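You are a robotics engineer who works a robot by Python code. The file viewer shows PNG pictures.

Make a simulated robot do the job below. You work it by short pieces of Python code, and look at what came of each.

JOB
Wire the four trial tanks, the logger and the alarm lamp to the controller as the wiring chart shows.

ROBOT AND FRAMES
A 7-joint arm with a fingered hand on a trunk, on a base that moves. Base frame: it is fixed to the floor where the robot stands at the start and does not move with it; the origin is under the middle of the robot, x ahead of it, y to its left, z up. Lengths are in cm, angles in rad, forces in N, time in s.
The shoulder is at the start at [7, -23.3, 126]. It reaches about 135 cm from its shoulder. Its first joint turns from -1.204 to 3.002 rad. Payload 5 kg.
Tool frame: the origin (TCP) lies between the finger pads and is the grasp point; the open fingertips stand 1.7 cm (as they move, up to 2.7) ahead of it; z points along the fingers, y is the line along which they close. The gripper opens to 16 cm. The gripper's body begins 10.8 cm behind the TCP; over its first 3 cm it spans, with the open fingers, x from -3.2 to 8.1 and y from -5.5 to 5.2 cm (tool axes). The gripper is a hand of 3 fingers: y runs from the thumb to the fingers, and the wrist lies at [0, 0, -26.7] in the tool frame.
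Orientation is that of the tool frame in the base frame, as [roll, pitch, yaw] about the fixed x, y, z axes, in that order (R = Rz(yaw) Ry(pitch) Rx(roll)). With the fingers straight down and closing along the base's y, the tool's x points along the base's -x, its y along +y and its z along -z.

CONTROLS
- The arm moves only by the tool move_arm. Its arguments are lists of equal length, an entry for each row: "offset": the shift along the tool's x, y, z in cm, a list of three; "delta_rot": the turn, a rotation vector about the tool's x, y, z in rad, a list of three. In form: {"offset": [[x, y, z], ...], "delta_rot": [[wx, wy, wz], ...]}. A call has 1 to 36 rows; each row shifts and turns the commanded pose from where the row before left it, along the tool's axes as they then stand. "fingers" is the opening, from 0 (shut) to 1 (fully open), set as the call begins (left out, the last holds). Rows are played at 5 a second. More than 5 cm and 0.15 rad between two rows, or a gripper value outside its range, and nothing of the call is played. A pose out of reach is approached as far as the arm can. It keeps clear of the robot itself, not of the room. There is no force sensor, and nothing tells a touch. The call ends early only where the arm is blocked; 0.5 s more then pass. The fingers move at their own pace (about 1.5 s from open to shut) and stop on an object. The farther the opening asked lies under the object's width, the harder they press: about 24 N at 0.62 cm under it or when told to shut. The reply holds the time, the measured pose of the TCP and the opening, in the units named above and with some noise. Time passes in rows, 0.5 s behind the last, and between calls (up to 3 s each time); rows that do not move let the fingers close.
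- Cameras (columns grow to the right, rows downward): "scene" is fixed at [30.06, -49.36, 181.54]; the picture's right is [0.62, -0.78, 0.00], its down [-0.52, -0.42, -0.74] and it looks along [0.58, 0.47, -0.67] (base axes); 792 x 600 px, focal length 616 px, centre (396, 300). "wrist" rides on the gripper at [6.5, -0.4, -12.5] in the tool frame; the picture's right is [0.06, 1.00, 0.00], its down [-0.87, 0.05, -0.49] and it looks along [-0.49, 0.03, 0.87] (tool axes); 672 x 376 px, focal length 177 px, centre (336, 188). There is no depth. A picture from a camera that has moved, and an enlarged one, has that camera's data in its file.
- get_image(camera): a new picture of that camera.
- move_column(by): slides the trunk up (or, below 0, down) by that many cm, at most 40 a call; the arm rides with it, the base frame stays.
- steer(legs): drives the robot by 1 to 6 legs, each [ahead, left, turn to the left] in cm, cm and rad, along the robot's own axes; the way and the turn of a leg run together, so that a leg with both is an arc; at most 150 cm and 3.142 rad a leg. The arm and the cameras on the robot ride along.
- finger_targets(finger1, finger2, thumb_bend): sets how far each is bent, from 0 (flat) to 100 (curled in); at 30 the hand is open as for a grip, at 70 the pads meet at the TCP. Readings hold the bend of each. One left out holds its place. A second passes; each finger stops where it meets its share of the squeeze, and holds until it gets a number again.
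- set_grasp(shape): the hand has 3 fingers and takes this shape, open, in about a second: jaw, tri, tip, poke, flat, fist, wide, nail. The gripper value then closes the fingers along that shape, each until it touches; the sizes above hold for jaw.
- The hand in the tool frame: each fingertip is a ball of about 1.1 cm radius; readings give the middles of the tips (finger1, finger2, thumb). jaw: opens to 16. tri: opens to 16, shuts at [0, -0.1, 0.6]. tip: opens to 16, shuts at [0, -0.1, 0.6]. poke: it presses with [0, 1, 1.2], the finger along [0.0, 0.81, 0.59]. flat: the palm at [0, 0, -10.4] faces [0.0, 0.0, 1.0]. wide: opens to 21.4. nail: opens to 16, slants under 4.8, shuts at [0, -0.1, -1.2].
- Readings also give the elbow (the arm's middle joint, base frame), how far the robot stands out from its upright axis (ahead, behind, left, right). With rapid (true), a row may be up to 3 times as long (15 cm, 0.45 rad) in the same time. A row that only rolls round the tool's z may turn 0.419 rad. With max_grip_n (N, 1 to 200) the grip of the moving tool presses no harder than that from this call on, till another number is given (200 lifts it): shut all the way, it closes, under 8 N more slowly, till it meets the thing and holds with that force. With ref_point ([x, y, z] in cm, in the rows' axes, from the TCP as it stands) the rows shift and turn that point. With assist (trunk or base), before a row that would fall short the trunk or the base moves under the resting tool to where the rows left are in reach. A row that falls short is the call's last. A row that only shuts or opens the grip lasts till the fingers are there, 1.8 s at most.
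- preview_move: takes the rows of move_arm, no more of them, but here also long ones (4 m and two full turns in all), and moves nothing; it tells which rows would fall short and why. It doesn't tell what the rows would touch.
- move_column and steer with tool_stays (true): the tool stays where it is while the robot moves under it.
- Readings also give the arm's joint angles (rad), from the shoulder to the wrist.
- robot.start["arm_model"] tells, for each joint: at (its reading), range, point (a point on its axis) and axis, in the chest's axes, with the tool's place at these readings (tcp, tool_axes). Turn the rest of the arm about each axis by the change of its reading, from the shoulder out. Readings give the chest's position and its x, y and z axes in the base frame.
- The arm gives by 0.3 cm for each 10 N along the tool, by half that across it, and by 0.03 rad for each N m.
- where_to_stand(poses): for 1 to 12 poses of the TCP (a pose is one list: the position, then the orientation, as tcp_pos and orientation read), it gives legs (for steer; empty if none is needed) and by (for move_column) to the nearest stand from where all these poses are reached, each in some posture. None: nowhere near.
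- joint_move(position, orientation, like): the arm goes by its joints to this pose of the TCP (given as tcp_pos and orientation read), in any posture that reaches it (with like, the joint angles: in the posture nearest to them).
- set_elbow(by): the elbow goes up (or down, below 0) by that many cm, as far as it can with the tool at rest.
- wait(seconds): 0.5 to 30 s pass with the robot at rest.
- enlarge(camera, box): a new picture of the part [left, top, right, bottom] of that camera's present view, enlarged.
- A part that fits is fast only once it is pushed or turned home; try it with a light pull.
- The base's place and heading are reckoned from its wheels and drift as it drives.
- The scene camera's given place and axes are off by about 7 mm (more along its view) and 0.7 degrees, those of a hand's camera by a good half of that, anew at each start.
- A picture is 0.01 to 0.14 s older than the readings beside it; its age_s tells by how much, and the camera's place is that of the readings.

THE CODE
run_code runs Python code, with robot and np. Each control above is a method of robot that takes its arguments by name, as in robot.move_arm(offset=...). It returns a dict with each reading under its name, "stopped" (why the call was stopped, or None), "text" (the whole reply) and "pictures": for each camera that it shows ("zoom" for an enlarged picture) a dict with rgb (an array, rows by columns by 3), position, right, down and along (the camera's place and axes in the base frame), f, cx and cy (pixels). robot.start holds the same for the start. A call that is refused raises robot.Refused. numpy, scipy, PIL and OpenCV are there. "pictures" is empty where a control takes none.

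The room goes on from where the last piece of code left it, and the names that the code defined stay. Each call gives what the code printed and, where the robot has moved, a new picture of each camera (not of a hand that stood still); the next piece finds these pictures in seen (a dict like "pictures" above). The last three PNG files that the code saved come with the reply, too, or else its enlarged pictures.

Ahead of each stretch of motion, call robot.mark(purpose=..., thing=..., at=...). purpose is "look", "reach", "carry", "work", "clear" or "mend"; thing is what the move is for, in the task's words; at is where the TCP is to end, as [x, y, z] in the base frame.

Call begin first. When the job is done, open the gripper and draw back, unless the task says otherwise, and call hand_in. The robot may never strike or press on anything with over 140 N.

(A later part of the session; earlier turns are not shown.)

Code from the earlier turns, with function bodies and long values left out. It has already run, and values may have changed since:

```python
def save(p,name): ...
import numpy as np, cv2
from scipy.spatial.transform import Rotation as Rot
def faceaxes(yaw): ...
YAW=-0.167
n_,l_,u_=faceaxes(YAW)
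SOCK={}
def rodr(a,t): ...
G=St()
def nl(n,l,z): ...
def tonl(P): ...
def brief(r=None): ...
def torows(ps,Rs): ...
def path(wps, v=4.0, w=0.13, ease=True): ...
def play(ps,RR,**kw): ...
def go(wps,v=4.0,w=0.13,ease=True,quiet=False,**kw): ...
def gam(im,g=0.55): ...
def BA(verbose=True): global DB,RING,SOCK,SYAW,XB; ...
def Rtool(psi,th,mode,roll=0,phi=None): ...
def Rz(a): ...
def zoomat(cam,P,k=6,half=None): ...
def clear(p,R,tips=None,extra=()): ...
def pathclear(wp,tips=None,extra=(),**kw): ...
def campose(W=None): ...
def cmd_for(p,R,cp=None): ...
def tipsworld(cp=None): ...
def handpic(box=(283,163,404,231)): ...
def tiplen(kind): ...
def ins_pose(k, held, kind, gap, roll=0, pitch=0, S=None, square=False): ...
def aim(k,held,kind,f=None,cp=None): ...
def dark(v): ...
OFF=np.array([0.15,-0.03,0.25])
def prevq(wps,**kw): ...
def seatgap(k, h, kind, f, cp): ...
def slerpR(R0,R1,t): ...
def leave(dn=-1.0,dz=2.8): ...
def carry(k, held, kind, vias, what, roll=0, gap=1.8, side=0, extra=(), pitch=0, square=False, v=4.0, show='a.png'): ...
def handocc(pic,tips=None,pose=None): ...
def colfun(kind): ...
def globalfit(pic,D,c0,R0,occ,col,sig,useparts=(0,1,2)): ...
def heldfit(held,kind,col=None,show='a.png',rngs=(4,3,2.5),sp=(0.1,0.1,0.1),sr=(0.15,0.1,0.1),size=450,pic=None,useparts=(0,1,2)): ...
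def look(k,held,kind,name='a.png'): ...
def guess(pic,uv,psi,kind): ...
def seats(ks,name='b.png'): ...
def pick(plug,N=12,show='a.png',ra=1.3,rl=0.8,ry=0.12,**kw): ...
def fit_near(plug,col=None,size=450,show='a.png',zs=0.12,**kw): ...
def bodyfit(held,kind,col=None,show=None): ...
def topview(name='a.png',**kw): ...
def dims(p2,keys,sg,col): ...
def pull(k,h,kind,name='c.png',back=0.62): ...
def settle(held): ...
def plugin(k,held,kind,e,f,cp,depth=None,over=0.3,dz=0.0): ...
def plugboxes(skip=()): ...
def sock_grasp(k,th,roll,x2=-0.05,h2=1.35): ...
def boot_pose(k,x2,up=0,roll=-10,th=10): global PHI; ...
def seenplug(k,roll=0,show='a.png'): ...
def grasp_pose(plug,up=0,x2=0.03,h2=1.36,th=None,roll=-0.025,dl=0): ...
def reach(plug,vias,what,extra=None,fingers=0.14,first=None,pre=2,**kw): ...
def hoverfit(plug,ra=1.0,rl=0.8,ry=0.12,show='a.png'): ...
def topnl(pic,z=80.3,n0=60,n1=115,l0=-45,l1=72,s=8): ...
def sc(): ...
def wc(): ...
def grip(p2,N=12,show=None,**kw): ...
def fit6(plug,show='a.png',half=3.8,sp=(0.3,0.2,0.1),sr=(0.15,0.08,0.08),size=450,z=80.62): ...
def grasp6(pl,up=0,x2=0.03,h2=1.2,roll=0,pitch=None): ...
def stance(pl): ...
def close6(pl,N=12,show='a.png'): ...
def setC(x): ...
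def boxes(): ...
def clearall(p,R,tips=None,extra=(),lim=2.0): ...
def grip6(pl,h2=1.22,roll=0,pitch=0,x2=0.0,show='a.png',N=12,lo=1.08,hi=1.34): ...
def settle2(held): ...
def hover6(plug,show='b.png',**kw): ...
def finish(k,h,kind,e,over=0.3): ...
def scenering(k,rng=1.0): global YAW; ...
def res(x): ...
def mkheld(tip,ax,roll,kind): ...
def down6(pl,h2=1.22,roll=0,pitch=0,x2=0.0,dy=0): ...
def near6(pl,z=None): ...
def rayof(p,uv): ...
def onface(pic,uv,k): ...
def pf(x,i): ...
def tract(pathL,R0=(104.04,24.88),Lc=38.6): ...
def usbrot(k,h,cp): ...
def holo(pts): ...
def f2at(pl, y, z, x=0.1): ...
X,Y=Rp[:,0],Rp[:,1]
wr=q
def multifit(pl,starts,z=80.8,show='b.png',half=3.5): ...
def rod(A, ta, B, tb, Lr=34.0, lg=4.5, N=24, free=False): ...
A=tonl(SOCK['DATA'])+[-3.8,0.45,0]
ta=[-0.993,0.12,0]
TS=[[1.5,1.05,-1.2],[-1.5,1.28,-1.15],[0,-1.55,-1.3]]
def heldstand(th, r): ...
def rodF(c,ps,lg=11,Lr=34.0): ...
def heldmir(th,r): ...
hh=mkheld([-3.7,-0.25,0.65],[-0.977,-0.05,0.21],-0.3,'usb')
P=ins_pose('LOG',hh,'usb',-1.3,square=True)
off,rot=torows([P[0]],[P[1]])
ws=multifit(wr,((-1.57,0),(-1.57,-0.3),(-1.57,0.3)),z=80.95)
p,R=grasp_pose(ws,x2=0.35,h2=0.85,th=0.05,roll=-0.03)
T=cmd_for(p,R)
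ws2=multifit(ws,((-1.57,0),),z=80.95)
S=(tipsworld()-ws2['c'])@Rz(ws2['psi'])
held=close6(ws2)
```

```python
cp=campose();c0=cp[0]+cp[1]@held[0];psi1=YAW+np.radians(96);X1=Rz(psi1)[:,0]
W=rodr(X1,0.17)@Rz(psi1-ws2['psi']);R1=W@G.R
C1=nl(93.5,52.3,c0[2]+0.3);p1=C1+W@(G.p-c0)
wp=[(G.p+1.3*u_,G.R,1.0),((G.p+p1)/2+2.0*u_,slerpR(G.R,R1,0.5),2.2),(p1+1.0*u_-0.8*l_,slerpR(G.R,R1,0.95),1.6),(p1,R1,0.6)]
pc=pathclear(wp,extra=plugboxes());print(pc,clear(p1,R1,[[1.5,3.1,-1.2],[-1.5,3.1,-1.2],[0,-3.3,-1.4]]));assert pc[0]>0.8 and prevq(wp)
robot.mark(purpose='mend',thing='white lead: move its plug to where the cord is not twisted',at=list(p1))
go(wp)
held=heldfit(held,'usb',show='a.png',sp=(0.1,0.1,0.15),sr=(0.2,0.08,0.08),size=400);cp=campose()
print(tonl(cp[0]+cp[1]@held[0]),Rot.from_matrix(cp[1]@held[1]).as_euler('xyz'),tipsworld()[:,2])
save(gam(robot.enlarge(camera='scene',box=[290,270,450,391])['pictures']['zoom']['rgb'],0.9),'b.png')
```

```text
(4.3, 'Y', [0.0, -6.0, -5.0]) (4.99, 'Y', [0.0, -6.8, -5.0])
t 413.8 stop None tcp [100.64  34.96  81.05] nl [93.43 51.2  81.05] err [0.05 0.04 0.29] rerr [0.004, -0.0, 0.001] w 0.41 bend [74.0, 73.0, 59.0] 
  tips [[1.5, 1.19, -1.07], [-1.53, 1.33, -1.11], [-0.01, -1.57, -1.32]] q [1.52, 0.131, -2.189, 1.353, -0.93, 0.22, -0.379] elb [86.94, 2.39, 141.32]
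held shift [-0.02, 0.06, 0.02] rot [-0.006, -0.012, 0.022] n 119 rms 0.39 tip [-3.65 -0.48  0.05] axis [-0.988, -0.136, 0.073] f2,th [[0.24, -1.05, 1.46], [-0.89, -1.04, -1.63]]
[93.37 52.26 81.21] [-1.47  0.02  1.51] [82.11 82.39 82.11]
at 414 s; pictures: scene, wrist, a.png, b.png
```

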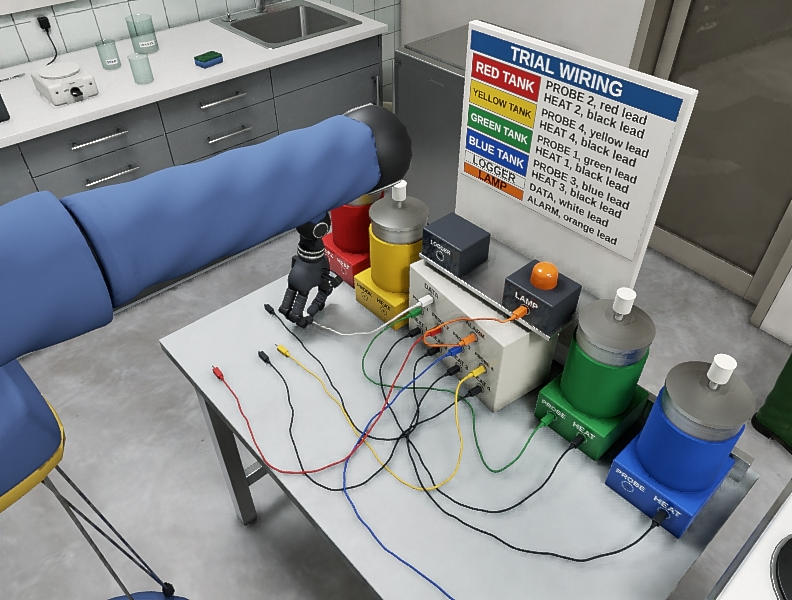

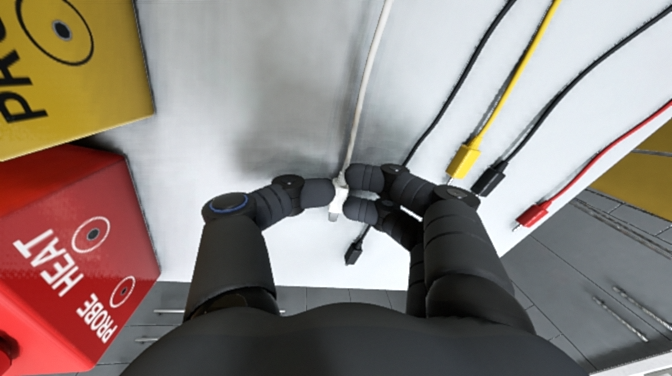

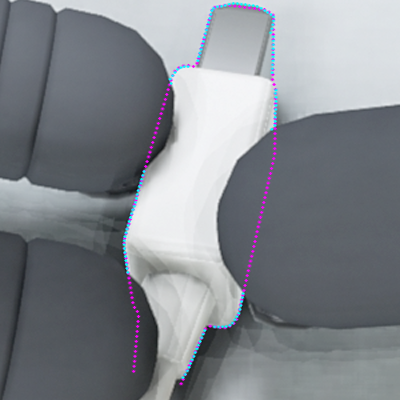

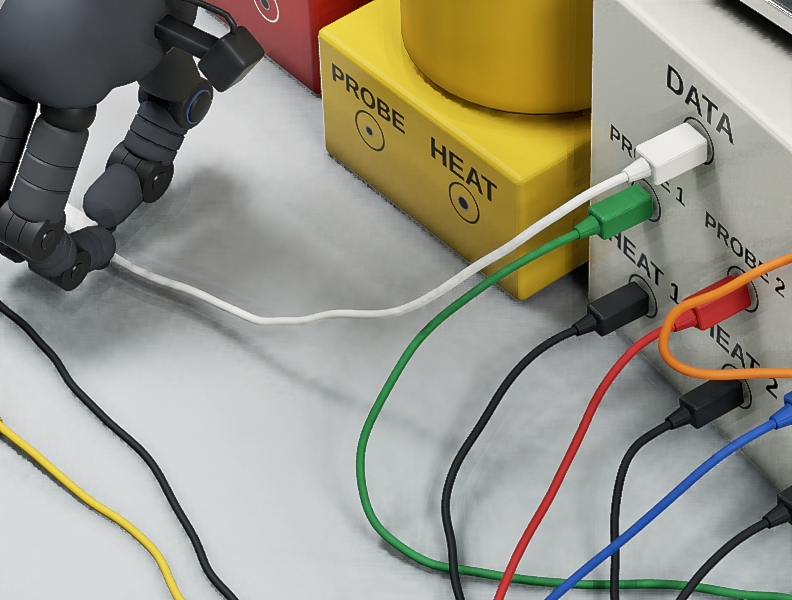

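```python
Y1=Rz(psi1)[:,1];p0=G.p+0.8*X1-0.27*u_
go([(p0,G.R,0.5)],quiet=True)
play([p0,p0-0.3*Y1+0.05*u_,p0-0.7*Y1+0.15*u_],[G.R]*3,fingers=0.22,max_grip_n=200);brief()
cp=campose();pl=dict(c=np.r_[(C1+0.8*X1)[:2],80.8],psi=psi1,kind='usb')
save(gam(zoomat('wrist',pl['c'],half=4)['rgb'],0.9)[::-1,::-1],'a.png')
wn=multifit(pl,((-1.57,0),(0,-1.0),(0,-1.4),(-0.6,-0.7)),z=80.75)
```

```text
t 417.1 stop None tcp [101.43  35.75  80.78] nl [94.08 52.11 80.78] err [0.09 0.08 0.14] rerr [0.003, -0.001, 0.002] w 3.32 bend [66.0, 66.0, 51.0] 
  tips [[1.51, 2.69, -1.08], [-1.52, 2.87, -1.2], [-0.01, -2.99, -1.26]] q [1.515, 0.113, -2.185, 1.319, -0.934, 0.234, -0.387] elb [87.2, 3.44, 141.07]
-1.57 148 0.44 [93.31 52.01 80.58] [-1.61  0.07  1.52] [[-1.97, 1.68, 1.5], [1.0, 2.19, 1.86], [0.23, -3.76, 1.05]]
0 66 0.67 [94.63 53.03 80.6 ] [-0.16 -0.08  1.42] [[-3.14, 2.8, 1.48], [-0.24, 3.62, 1.85], [-0.37, -2.38, 1.03]]
0 65 0.61 [94.67 53.05 80.71] [-0.16 -0.11  1.46] [[-3.04, 2.96, 1.38], [-0.11, 3.67, 1.74], [-0.48, -2.32, 0.93]]
-0.6 64 0.66 [94.69 52.86 80.84] [-0.68 -0.01  1.45] [[-2.86, 2.96, 1.24], [0.08, 3.67, 1.61], [-0.29, -2.31, 0.79]]
at 417 s; pictures: scene, wrist, a.png, b.png
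```

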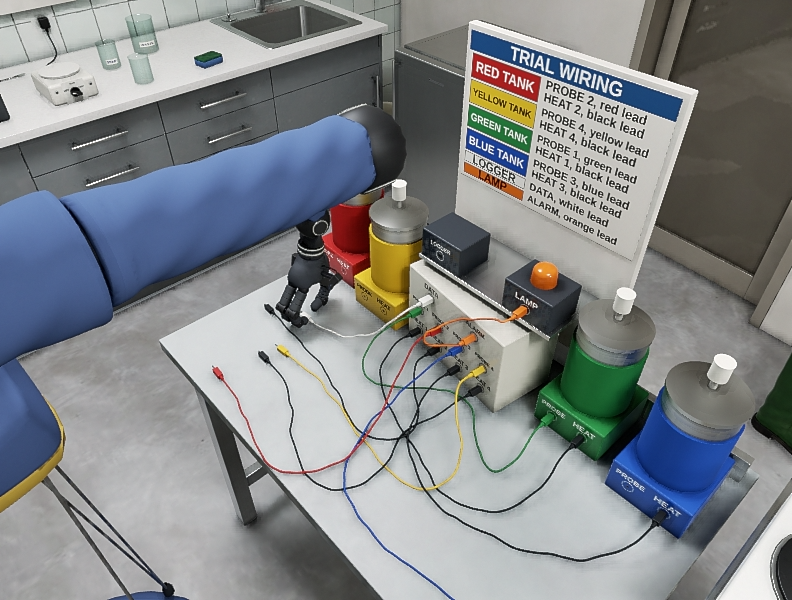

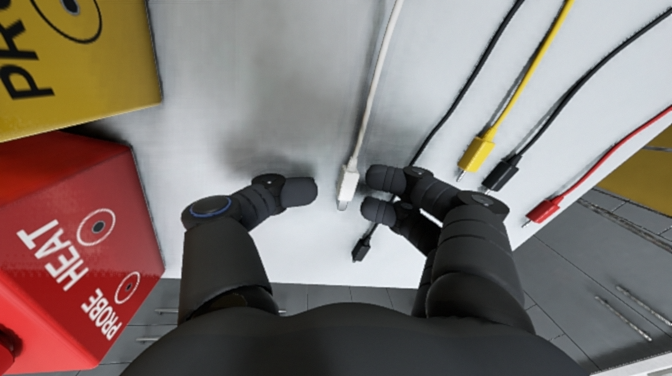

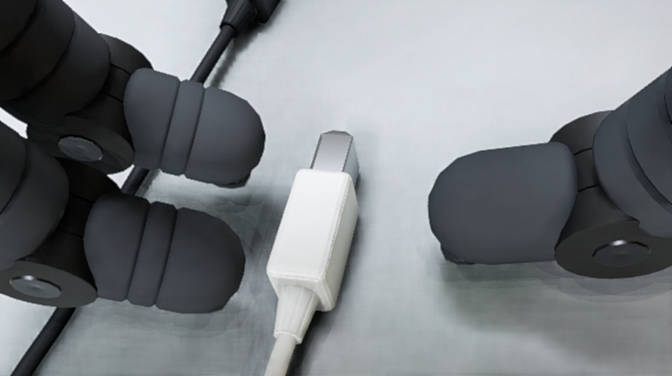

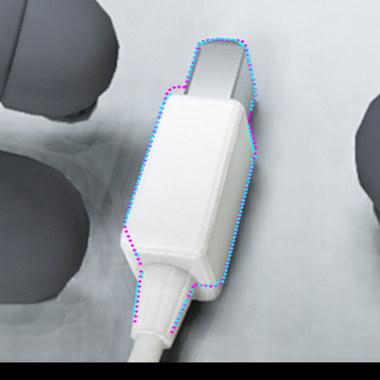

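```python
wn=multifit(dict(wn,c=wn['c']-0.3*X1),((-1.57,0),(-1.57,0.15)),z=80.8,show='a.png')
Rp=Rz(wn['psi']);X,Y=Rp[:,0],Rp[:,1];Rt=Rtool(wn['psi'],0.0,2,-0.03,phi=0.03);F2o=np.array(G.r['fingertips'][1])
p=wn['c']+Rp@[0.05,2.1,0.72]-Rt@F2o;T=cmd_for(p,Rt);print((np.array(G.r['fingertips'])@Rt.T+p-wn['c'])@Rp)
assert abs(wn['c'][2]-80.8)<0.25 and G.info['rms']<0.45
robot.mark(purpose='work',thing='white lead: tip its plug flat',at=list(p-2.9*Y+1.0*u_))
go([(T[0]+0.35*u_,T[1],0.6),(T[0],T[1],0.4)],w=0.06,quiet=True)
wn=multifit(wn,((-1.57,0),),z=wn['c'][2])
```

```text
-1.57 169 0.34 [93.41 51.71 80.78] [-1.58 -0.    1.5 ] [[-1.69, 1.71, 1.3], [1.27, 2.28, 1.67], [0.62, -3.68, 0.85]]
-1.57 168 0.34 [93.42 51.7  80.8 ] [-1.57  0.    1.5 ] [[-1.67, 1.72, 1.28], [1.29, 2.28, 1.64], [0.63, -3.68, 0.83]]
[[-2.98  2.01  0.6 ]
 [ 0.05  2.1   0.72]
 [-1.64 -3.71  0.95]]
-1.57 165 0.40 [93.46 51.74 80.79] [-1.58 -0.03  1.5 ] [[-3.08, 1.97, 0.69], [-0.05, 2.06, 0.8], [-1.73, -3.75, 1.03]]
at 419 s; pictures: scene, wrist, a.png, b.png
```

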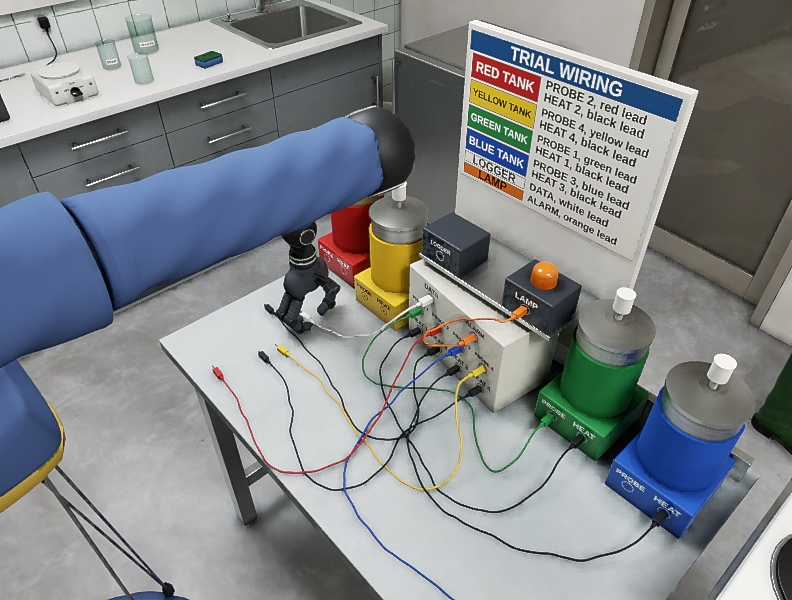

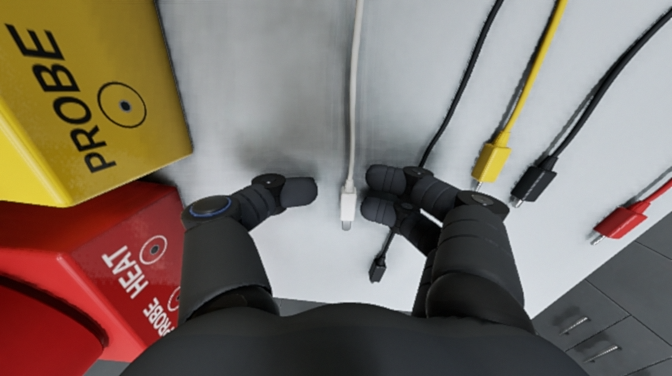

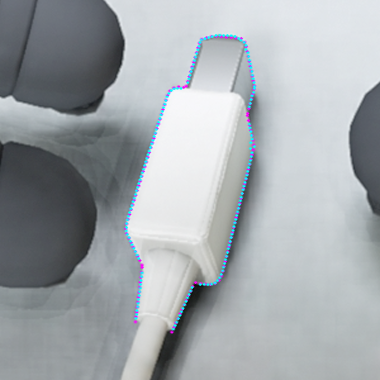

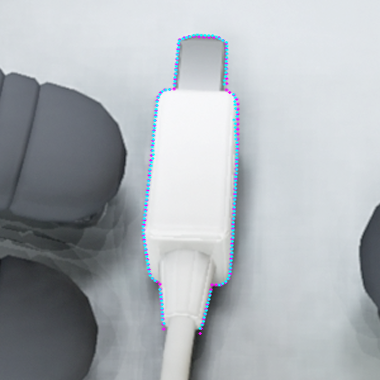

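```python
p0=G.p.copy();wp=[(p0+dy*Y+dz*u_,G.R,0.35) for dy,dz in [(-0.3,-0.17),(-0.85,0.22),(-1.5,0.58),(-2.25,0.8)]]
pc=pathclear(wp,extra=plugboxes());print(pc);assert pc[0]>0.7
go(wp)
wo=multifit(wn,((0,-1.25),(-0.3,-1.05),(-0.6,-0.8)),z=80.7)
save(gam(zoomat('wrist',wo['c'],half=4)['rgb'],0.9)[::-1,::-1],'a.png')
```

```text
(2.06, 'Y', [0.0, -6.7, -5.0])
t 421.1 stop None tcp [103.7   33.71  81.19] nl [96.65 50.48 81.19] err [0.06 0.   0.14] rerr [0.001, 0.003, 0.002] w 3.52 bend [66.0, 66.0, 51.0] 
  tips [[1.51, 2.69, -1.08], [-1.54, 2.76, -1.22], [-0.01, -2.99, -1.26]] q [1.532, 0.131, -2.189, 1.389, -0.946, 0.037, -0.182] elb [87.06, 2.26, 142.33]
0 166 0.32 [95.56 51.6  80.83] [0.   0.09 1.43] [[-2.9, 1.62, 1.45], [0.15, 1.82, 1.58], [-1.14, -3.99, 1.77]]
-0.3 170 0.36 [95.54 51.62 80.79] [-0.    0.05  1.43] [[-2.93, 1.58, 1.48], [0.11, 1.8, 1.61], [-1.15, -4.01, 1.81]]
-0.6 47 0.40 [93.71 51.59 80.5 ] [-0.86 -0.13  1.39] [[-2.94, -0.35, 1.77], [0.1, -0.03, 1.9], [-0.96, -5.88, 2.09]]
at 421 s; pictures: scene, wrist, b.png, a.png
```

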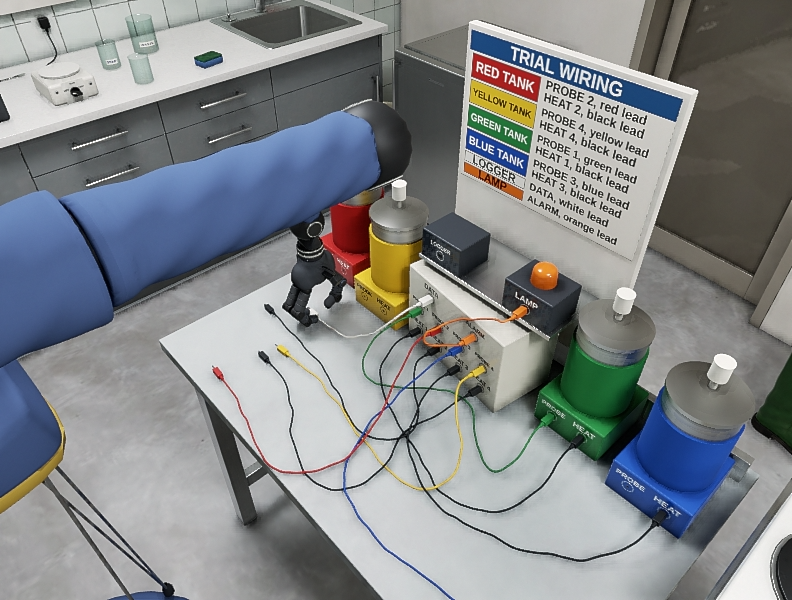

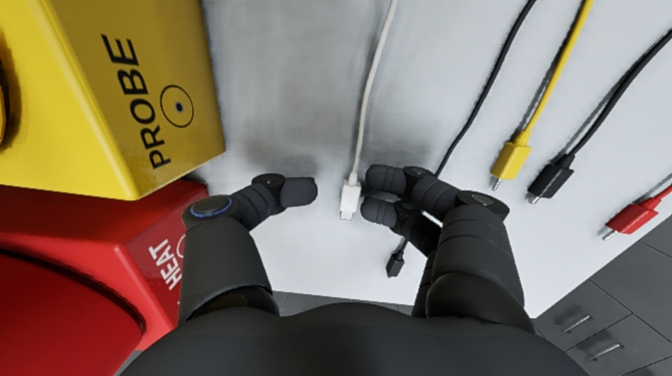

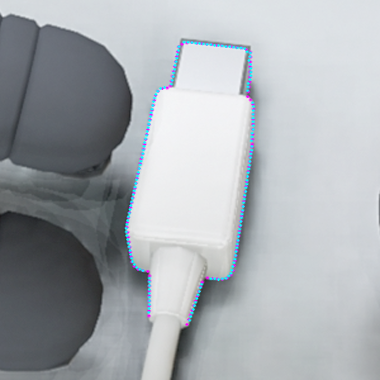

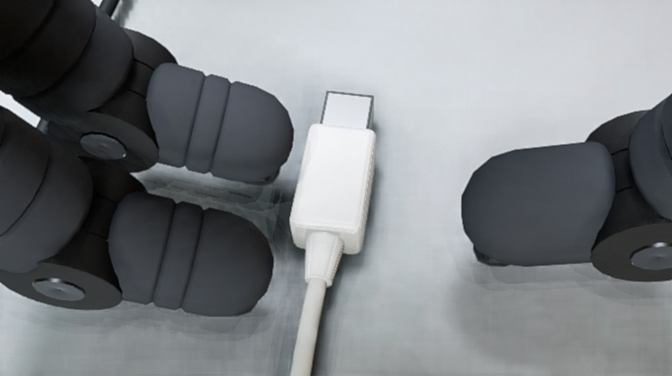

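```python
wo=fit6(dict(wo,R=Rz(wo['psi'])@rodr([0,1,0],0.02)),half=3.3,z=80.68,sp=(0.15,0.1,0.1),sr=(0.03,0.03,0.03),show='a.png',size=400)
p,R=grasp6(wo,h2=1.22,pitch=min(wo['pitch'],0.04),x2=-0.1);T=cmd_for(p,R)
robot.mark(purpose='reach',thing='white lead, right plug',at=list(p))
go([(T[0]+0.55*u_,T[1],0.6),(T[0],T[1],0.4)],w=0.06,fingers=0.17)
wp_=near6(wo)
```

```text
held shift [-0.09, 0.0, 0.14] rot [0.001, 0.063, -0.0] n 178 rms 0.36 tip [-3.97  0.9   0.63] axis [-0.996, -0.04, 0.082] f2,th [[0.01, 1.8, 1.59], [-1.28, -4.0, 1.68]]
world nl [95.55 51.6  80.82] roll 0.001 pitch(nose down) 0.083 psi 1.433
t 423.0 stop None tcp [102.47  33.87  80.57] nl [95.41 50.43 80.57] err [-0.1  -0.08  0.1 ] rerr [0.002, 0.001, -0.002] w 2.71 bend [68.0, 69.0, 54.0] 
  tips [[1.45, 2.42, -1.21], [-1.53, 2.36, -1.2], [0.05, -2.55, -1.29]] q [1.517, 0.216, -2.173, 1.456, -0.82, 0.03, -0.304] elb [86.41, -2.63, 141.29]
z 80.74 rms 0.36 n 166 stance [[-3.18, 2.24, 0.87], [-0.26, 2.6, 1.32], [-1.13, -2.48, 1.25]]
z 80.75 rms 0.36 n 166 stance [[-3.18, 2.25, 0.85], [-0.25, 2.61, 1.3], [-1.13, -2.48, 1.24]]
z 80.77 rms 0.37 n 165 stance [[-3.16, 2.25, 0.82], [-0.24, 2.61, 1.28], [-1.11, -2.47, 1.22]]
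held shift [0.01, 0.0, -0.02] rot [-0.006, -0.003, -0.0] n 168 rms 0.35 tip [-3.82 -0.6   0.55] axis [-0.978, -0.14, 0.153] f2,th [[-0.26, 2.6, 1.34], [-1.13, -2.49, 1.25]]
world nl [95.52 51.76 80.73] roll -0.008 pitch(nose down) 0.016 psi 1.423
stance [[-3.19, 2.24, 0.89], [-0.26, 2.6, 1.34], [-1.13, -2.49, 1.25]]
at 423 s; pictures: scene, wrist, a.png, b.png
```

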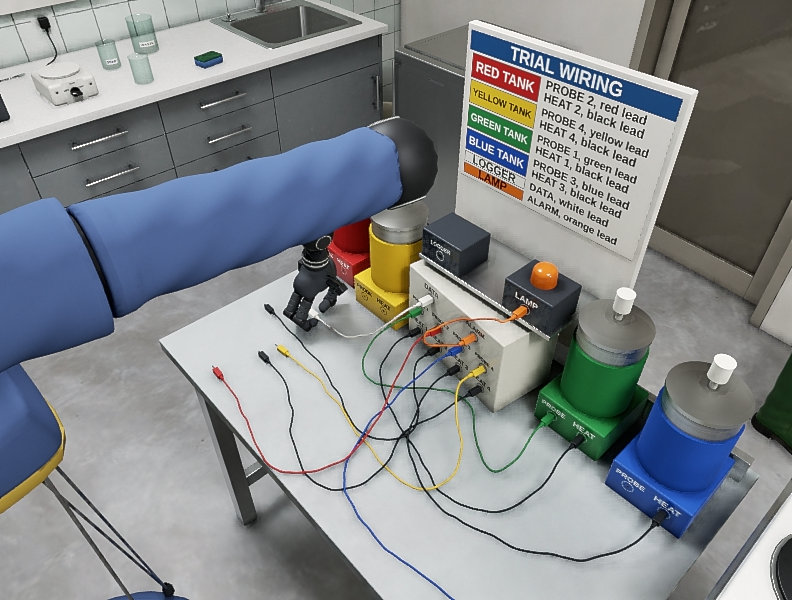

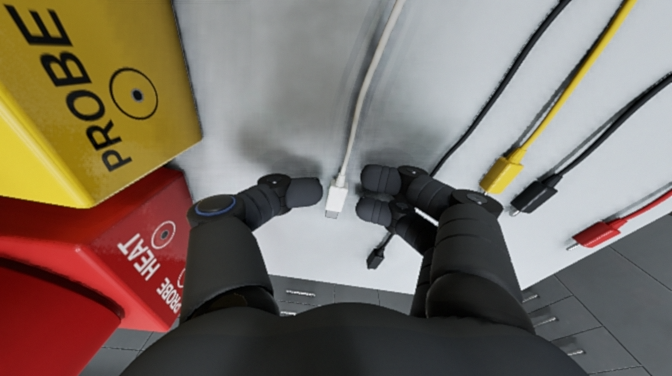

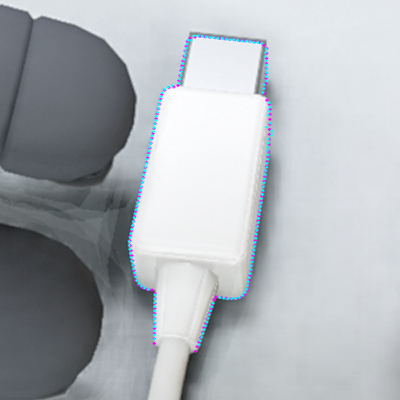

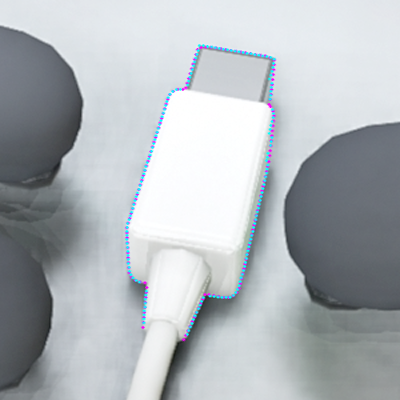

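```python
T=cmd_for(*grasp6(wp_,h2=1.16,pitch=0.0,x2=-0.1));go([(T[0],T[1],0.3)],w=0.03,quiet=True)
wq=near6(wp_);assert 1.02<G.S[1][2]<1.32 and G.S[0][2]<0.82
held=close6(wq)
```

```text
z 80.61 rms 0.36 n 165 stance [[-3.22, 2.17, 0.71], [-0.31, 2.53, 1.24], [-1.17, -2.55, 1.11]]
z 80.64 rms 0.34 n 166 stance [[-3.19, 2.19, 0.65], [-0.28, 2.55, 1.19], [-1.15, -2.54, 1.09]]
z 80.65 rms 0.37 n 163 stance [[-3.19, 2.19, 0.64], [-0.28, 2.55, 1.18], [-1.15, -2.54, 1.08]]
held shift [0.02, 0.01, -0.02] rot [-0.006, -0.003, -0.001] n 164 rms 0.36 tip [-3.84 -0.55  0.52] axis [-0.973, -0.14, 0.183] f2,th [[-0.3, 2.54, 1.23], [-1.17, -2.55, 1.1]]
world nl [95.46 51.79 80.62] roll -0.010 pitch(nose down) 0.009 psi 1.425
stance [[-3.21, 2.18, 0.69], [-0.3, 2.54, 1.23], [-1.17, -2.55, 1.1]]
t 425.2 bend [75.0, 73.0, 57.0] tips [[1.49, 0.68, -0.97], [-1.5, 1.23, -1.21], [0.03, -2.04, -1.22]] w 0.49
held shift [-0.04, -0.06, 0.06] rot [-0.003, -0.045, 0.147] n 117 rms 0.48 tip [-3.85 -0.21  0.33] axis [-0.99, 0.006, 0.138] f2,th [[0.14, 1.47, 1.19], [-1.4, -1.8, 1.02]]
at 425 s; pictures: scene, wrist, b.png, a.png
```

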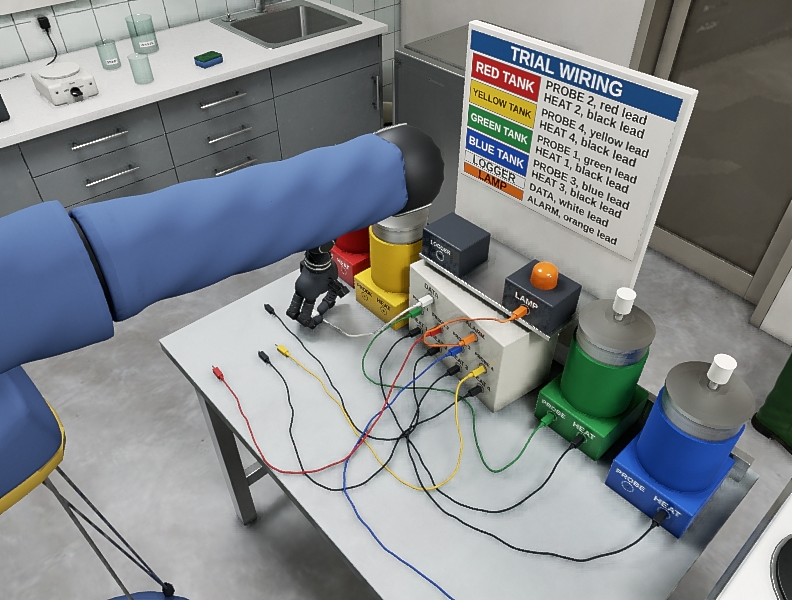

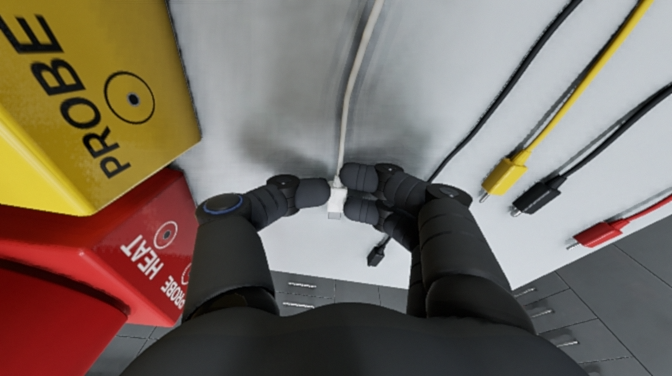

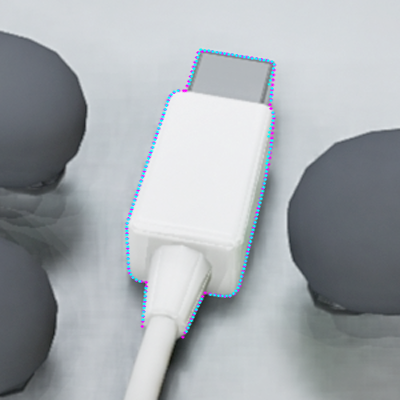

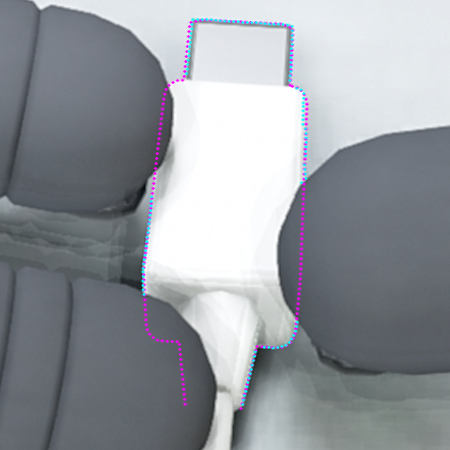

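```python
hs=mkheld([-3.8,-0.2,0.62],[-0.979,-0.035,0.195],-0.18,'usb')
p,R=ins_pose('LOG',hs,'usb',2.0,square=True);R0=G.R.copy()
wp=[(G.p+nl(0.1,-0.5,2.2),R0,1.3),(nl(94,46,95),slerpR(R0,R,0.12)),(nl(93,37,105.5),slerpR(R0,R,0.55)),(nl(97.5,28.5,107),slerpR(R0,R,0.95)),(p-OFF+nl(-2.5,0.5,0.7),R,3),(p-OFF,R,1.5)]
pc=pathclear(wp,extra=plugboxes());print(pc);assert pc[0]>0.8 and prevq(wp)
robot.mark(purpose='carry',thing='white lead to the logger',at=list(p))
go(wp)
held=heldfit(hs,'usb',show='a.png',size=500,sp=(0.15,0.15,0.2),sr=(0.2,0.1,0.1));e,f,cp=aim('LOG',held,'usb')
print('roll,pitch,yaw',usbrot('LOG',held,cp))
save(gam(handpic((283,168,404,236))['rgb'],0.7)[::-1,::-1],'b.png')
```

```text
(3.18, 'Y', [0.0, -6.2, -5.0])
t 430.3 stop None tcp [108.04   7.81 104.92] nl [105.24  25.66 104.92] err [ 0.23 -0.03  0.04] rerr [0.003, 0.0, 0.007] w 0.39 bend [75.0, 73.0, 58.0] 
  tips [[1.59, 0.86, -1.01], [-1.5, 1.37, -1.11], [0.04, -1.74, -1.29]] q [1.726, 0.75, -1.946, 1.766, -1.044, -0.058, 1.145] elb [74.21, -28.85, 152.37]
held shift [0.02, -0.05, 0.02] rot [0.065, 0.002, 0.003] n 100 rms 0.37 tip [-3.83 -0.24  0.6 ] axis [-0.98, -0.032, 0.198] f2,th [[-0.01, 1.38, 1.38], [-1.45, -1.74, 0.91]]
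LOG ring n 90 rms 0.001 ell [0.0, -0.001] seen-map [ 0.1  -0.1   0.06] | socket-tip (gap,left,up) [ 1.92 -0.02  0.13] axis [1.0, 0.008, -0.003]
roll,pitch,yaw [0.07 0.   0.01]
at 430 s; pictures: scene, wrist, a.png, b.png
```

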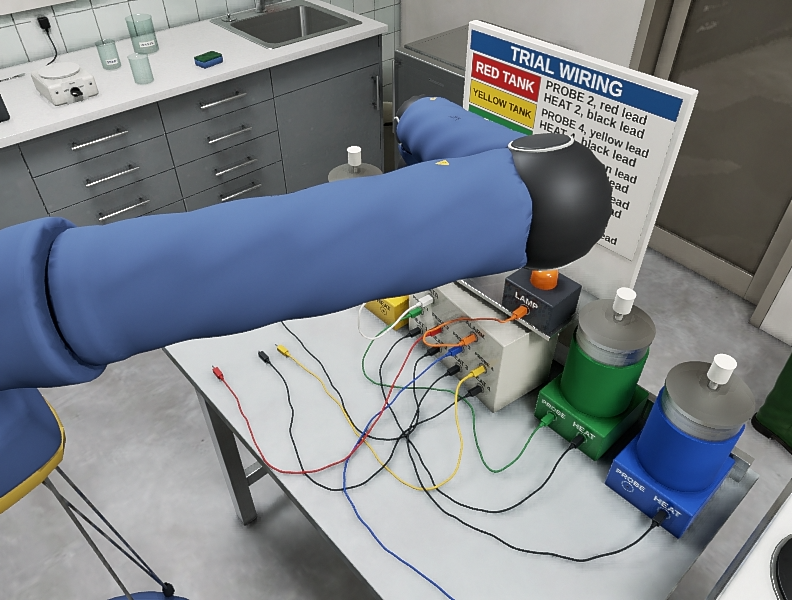

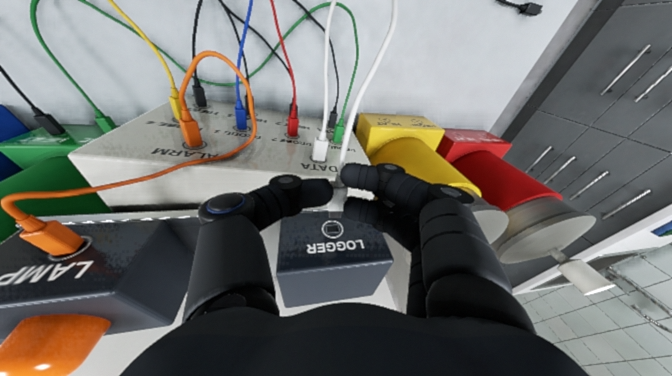

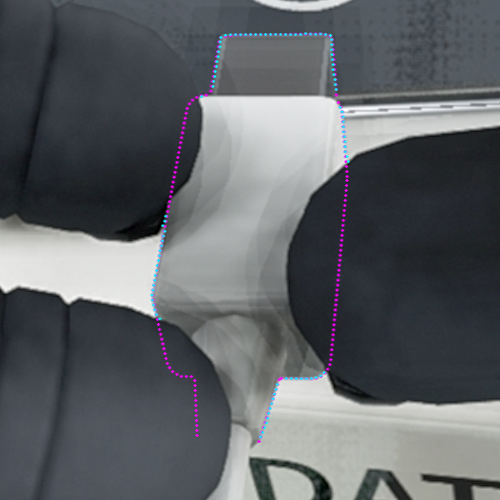

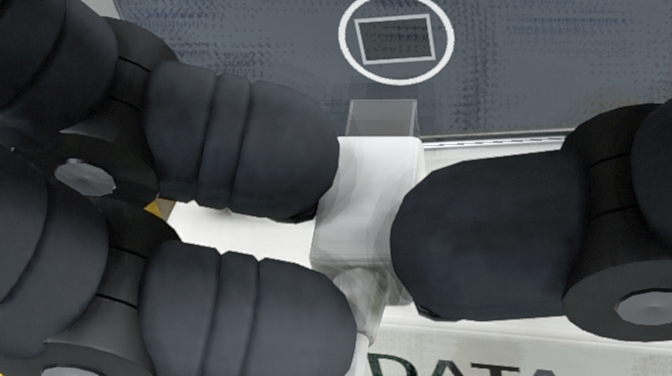

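```python
def approach3(k,held,e,cp,gap,fix=1.0,dz=0):
    B=np.column_stack(faceaxes(SYAW[k]));tip=cp[1]@(held[0]+held[1][:,0]*tiplen('usb'))
    Rr=Rot.from_rotvec(-fix*B@usbrot(k,held,cp)).as_matrix()
    return G.p+B@[e[0]-gap,e[1],e[2]+dz]+tip-Rr@tip,Rr@G.R
T=approach3('LOG',held,e,cp,0.35,dz=-0.04)
robot.mark(purpose='work',thing='plug into the logger',at=list(T[0]))
go([(T[0],T[1],0.6)],w=0.03)
held=heldfit(held,'usb',show='a.png',size=500,sp=(0.05,0.05,0.05),sr=(0.04,0.02,0.03));e,f,cp=aim('LOG',held,'usb');print(usbrot('LOG',held,cp))
save(gam(handpic((305,180,375,225))['rgb'],0.7)[::-1,::-1],'b.png')
```

```text
t 431.5 stop None tcp [109.47   7.43 105.06] nl [106.71  25.52 105.06] err [ 0.11 -0.16  0.11] rerr [0.005, 0.003, 0.002] w 0.39 bend [75.0, 73.0, 58.0] 
  tips [[1.59, 0.86, -1.01], [-1.5, 1.37, -1.11], [0.04, -1.74, -1.29]] q [1.737, 0.7, -1.957, 1.719, -1.098, -0.059, 1.159] elb [75.92, -26.97, 152.67]
held shift [-0.04, -0.01, 0.06] rot [0.002, 0.007, 0.003] n 99 rms 0.44 tip [-3.79 -0.24  0.56] axis [-0.978, -0.03, 0.204] f2,th [[0.03, 1.4, 1.32], [-1.42, -1.73, 0.84]]
LOG ring n 70 rms 0.003 ell [] seen-map [ 0.06 -0.01 -0.04] | socket-tip (gap,left,up) [ 0.57  0.04 -0.01] axis [1.0, -0.002, -0.01]
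[ 0.    0.01 -0.  ]
at 431 s; pictures: scene, wrist, a.png, b.png
```

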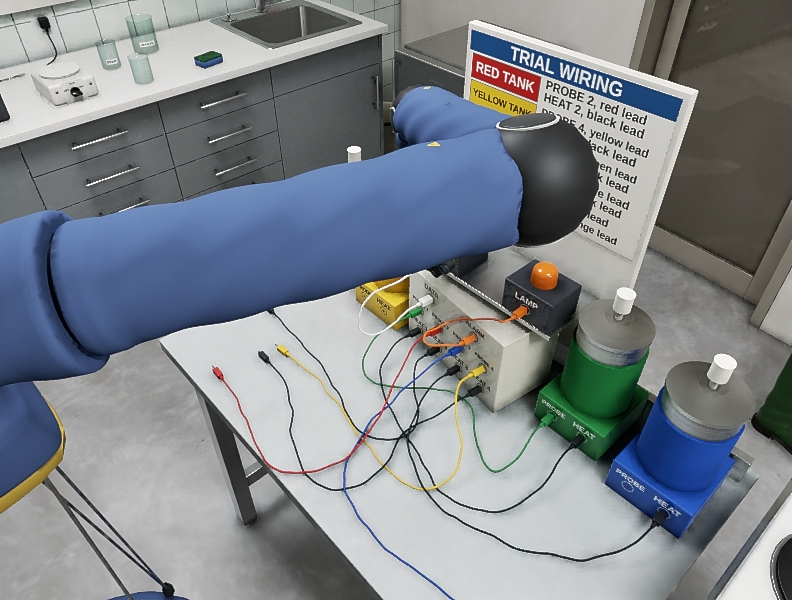

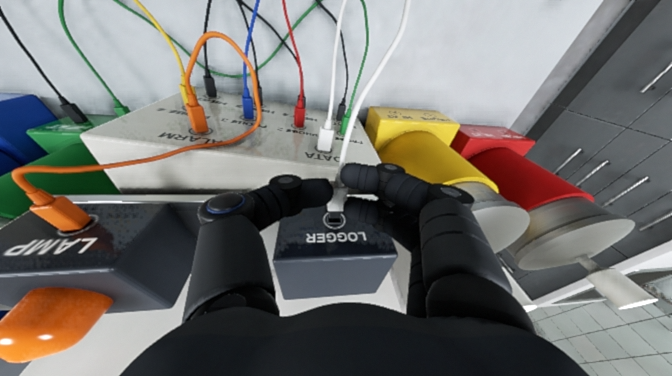

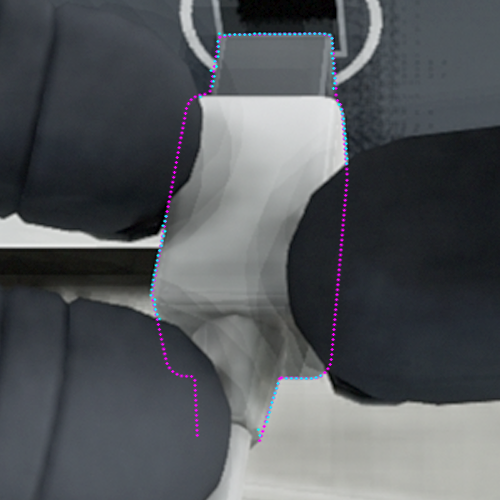

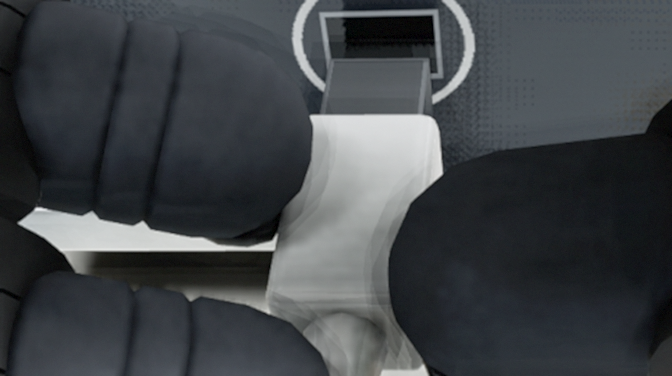

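```python
T1=approach3('LOG',held,e,cp,0.15,0.5,0.02);T2=approach3('LOG',held,e,cp,-0.5,0.5,0.02)
go([(T1[0],T1[1],0.25),(T2[0],T2[1],0.25)],w=0.03)
h,e,f,cp=look('LOG',held,'usb','b.png');slip=(held[0]-h[0])@held[1][:,0];print('slip',slip,usbrot('LOG',h,cp))
assert slip<0.12 and e[0]<-0.28 and abs(e[1])<0.12 and abs(e[2])<0.14 and (f['C']-SOCK['LOG'])@n_<0.3
h,g=finish('LOG',h,'usb',e,over=0.3)
```

```text
t 433.2 stop None tcp [110.66   7.37 104.96] nl [107.9   25.66 104.96] err [ 0.24 -0.08  0.02] rerr [0.002, 0.003, 0.002] w 0.38 bend [74.0, 73.0, 58.0] 
  tips [[1.59, 0.86, -1.01], [-1.5, 1.37, -1.11], [0.04, -1.74, -1.29]] q [1.731, 0.689, -1.955, 1.695, -1.096, -0.059, 1.145] elb [76.34, -26.23, 152.99]
held shift [-0.01, -0.0, 0.01] rot [-0.03, -0.004, -0.006] n 53 rms 0.42 tip [-3.79 -0.25  0.53] axis [-0.979, -0.035, 0.2] f2,th [[0.04, 1.36, 1.35], [-1.39, -1.76, 0.79]]
LOG ring n 51 rms 0.002 ell [] seen-map [0.17 0.01 0.02] | socket-tip (gap,left,up) [-0.43  0.02 -0.02] axis [1.0, -0.008, 0.001]
slip 0.008391851724153385 [-0.03 -0.   -0.01]
t 435.0 stop None tcp [111.16   7.2  105.06] nl [108.42  25.58 105.06] err [-0.38 -0.07  0.13] rerr [0.002, 0.005, 0.002] w 0.3 bend [75.0, 73.0, 58.0] 
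  tips [[1.59, 0.86, -1.01], [-1.5, 1.37, -1.11], [0.04, -1.74, -1.29]] q [1.73, 0.682, -1.953, 1.667, -1.098, -0.047, 1.127] elb [76.54, -25.97, 152.7]
held shift [-0.08, -0.0, 0.01] rot [0.004, -0.003, -0.003] n 55 rms 0.36 tip [-3.71 -0.26  0.5 ] axis [-0.98, -0.038, 0.196] f2,th [[0.12, 1.37, 1.34], [-1.31, -1.75, 0.8]]
LOG ring n 36 rms 0.005 ell [] seen-map [ 0.07 -0.08 -0.08] | socket-tip (gap,left,up) [-1.05  0.03 -0.14] axis [1.0, -0.009, 0.001]
  GAP 0.07
t 436.5 stop None tcp [111.12   7.24 105.09] nl [108.37  25.61 105.09] err [ 0.19 -0.14  0.16] rerr [0.001, 0.001, 0.0] w 0.31 bend [75.0, 73.0, 58.0] 
  tips [[1.48, 0.78, -1.03], [-1.59, 1.3, -1.09], [0.0, -1.78, -1.25]] q [1.73, 0.686, -1.95, 1.679, -1.1, -0.056, 1.136] elb [76.55, -25.97, 152.48]
held shift [-0.15, -0.04, -0.0] rot [0.011, -0.001, 0.008] n 54 rms 0.29 tip [-3.71 -0.28  0.5 ] axis [-0.98, -0.03, 0.196] f2,th [[0.22, 1.36, 1.31], [-1.27, -1.73, 0.78]]
LOG ring n 10 rms 0.018 ell [] seen-map [-0.18  0.36 -0.08] | socket-tip (gap,left,up) [-1.2   0.41 -0.16] axis [1.0, -0.003, 0.006]
  GAP -0.19
at 437 s; pictures: scene, wrist, b.png, c.png
```

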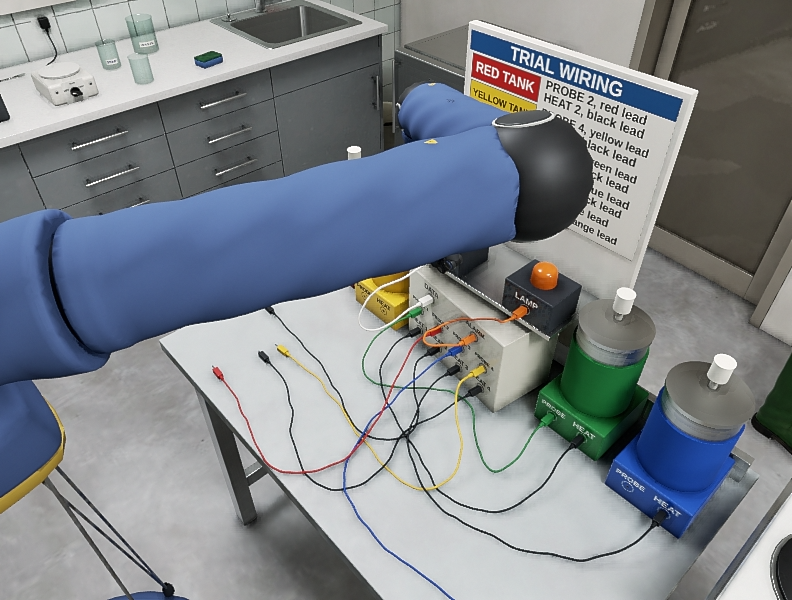

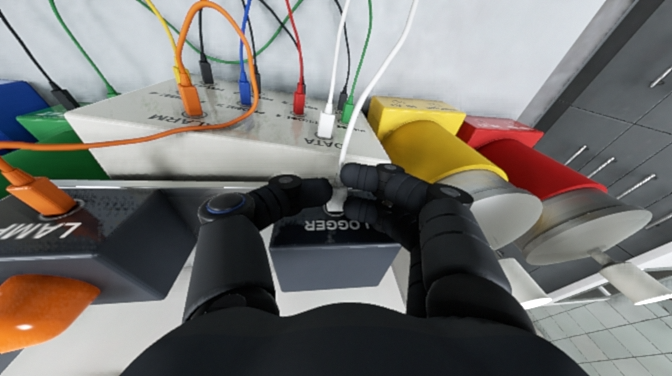

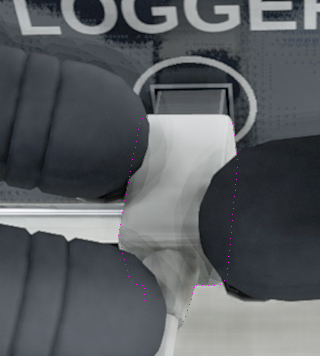

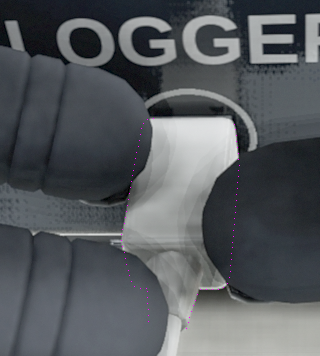

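```python
n=faceaxes(SYAW['LOG'])[0]
play([G.p-n*0.15,G.p-n*0.3],[G.R]*2);brief()
h,e,f,cp=look('LOG',(h[0]+0.1*h[1][:,0],h[1]),'usb','c.png');g=seatgap('LOG',h,'usb',f,cp)
```

```text
t 437.4 stop None tcp [110.78   7.28 105.17] nl [108.03  25.59 105.17] err [ 0.14 -0.15  0.24] rerr [0.001, 0.001, 0.0] w 0.28 bend [75.0, 73.0, 58.0] 
  tips [[1.51, 0.73, -1.08], [-1.38, 1.28, -1.05], [0.06, -1.64, -1.35]] q [1.73, 0.689, -1.95, 1.689, -1.101, -0.059, 1.141] elb [76.52, -26.4, 152.56]
held shift [0.2, 0.02, -0.0] rot [0.014, -0.001, 0.009] n 44 rms 0.39 tip [-4.01 -0.25  0.56] axis [-0.98, -0.021, 0.196] f2,th [[-0.26, 1.34, 1.22], [-1.67, -1.59, 0.91]]
LOG ring n 45 rms 0.002 ell [] seen-map [ 0.01 -0.04  0.01] | socket-tip (gap,left,up) [-0.98  0.01 -0.14] axis [1.0, 0.004, 0.005]
  GAP 0.13
at 438 s; pictures: scene, wrist, c.png
```

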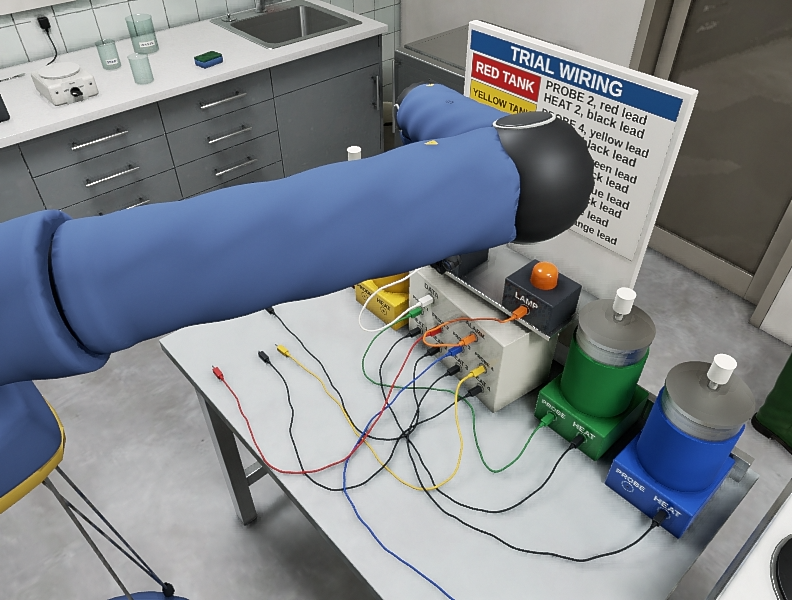

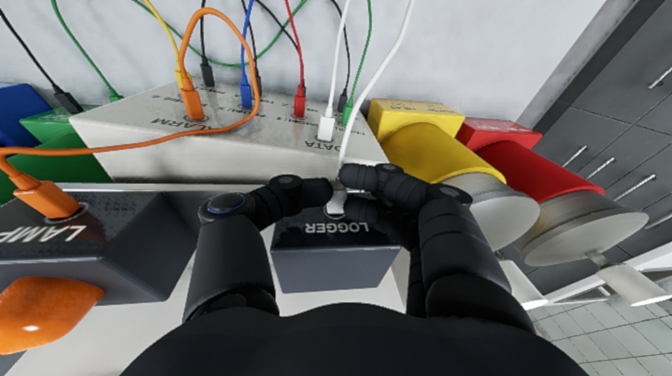

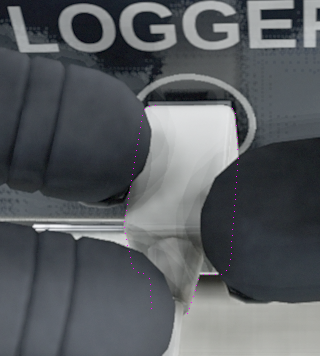

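```python
robot.mark(purpose='work',thing='press the plug home in the logger',at=list(G.p+0.7*n))
ps,RR=path([(G.p+0.72*n+0.03*u_*0,G.R)],v=0.2);play([G.p]+ps,[G.R]+RR,max_grip_n=200);brief()
h,e,f,cp=look('LOG',(h[0]-0.1*h[1][:,0],h[1]),'usb','c.png');g=seatgap('LOG',h,'usb',f,cp)
```

```text
t 439.0 stop None tcp [110.93   7.29 105.22] nl [108.17  25.63 105.22] err [-0.42 -0.02  0.29] rerr [0.001, 0.004, -0.001] w 0.06 bend [76.0, 73.0, 59.0] 
  tips [[1.54, 0.53, -1.18], [-1.43, 1.42, -0.94], [0.06, -1.64, -1.35]] q [1.726, 0.684, -1.948, 1.676, -1.103, -0.054, 1.134] elb [76.62, -26.17, 152.11]
held shift [0.64, 0.09, -0.0] rot [0.226, 0.001, 0.036] n 62 rms 0.59 tip [-4.54 -0.08  0.68] axis [-0.98, 0.014, 0.197] f2,th [[-0.68, 1.65, 0.79], [-2.26, -1.35, 1.25]]
LOG ring n 44 rms 0.004 ell [] seen-map [ 0.01 -0.11  0.06] | socket-tip (gap,left,up) [-1.61 -0.11 -0.16] axis [0.999, 0.04, 0.007]
  GAP -0.50
at 439 s; pictures: scene, wrist, c.png
```

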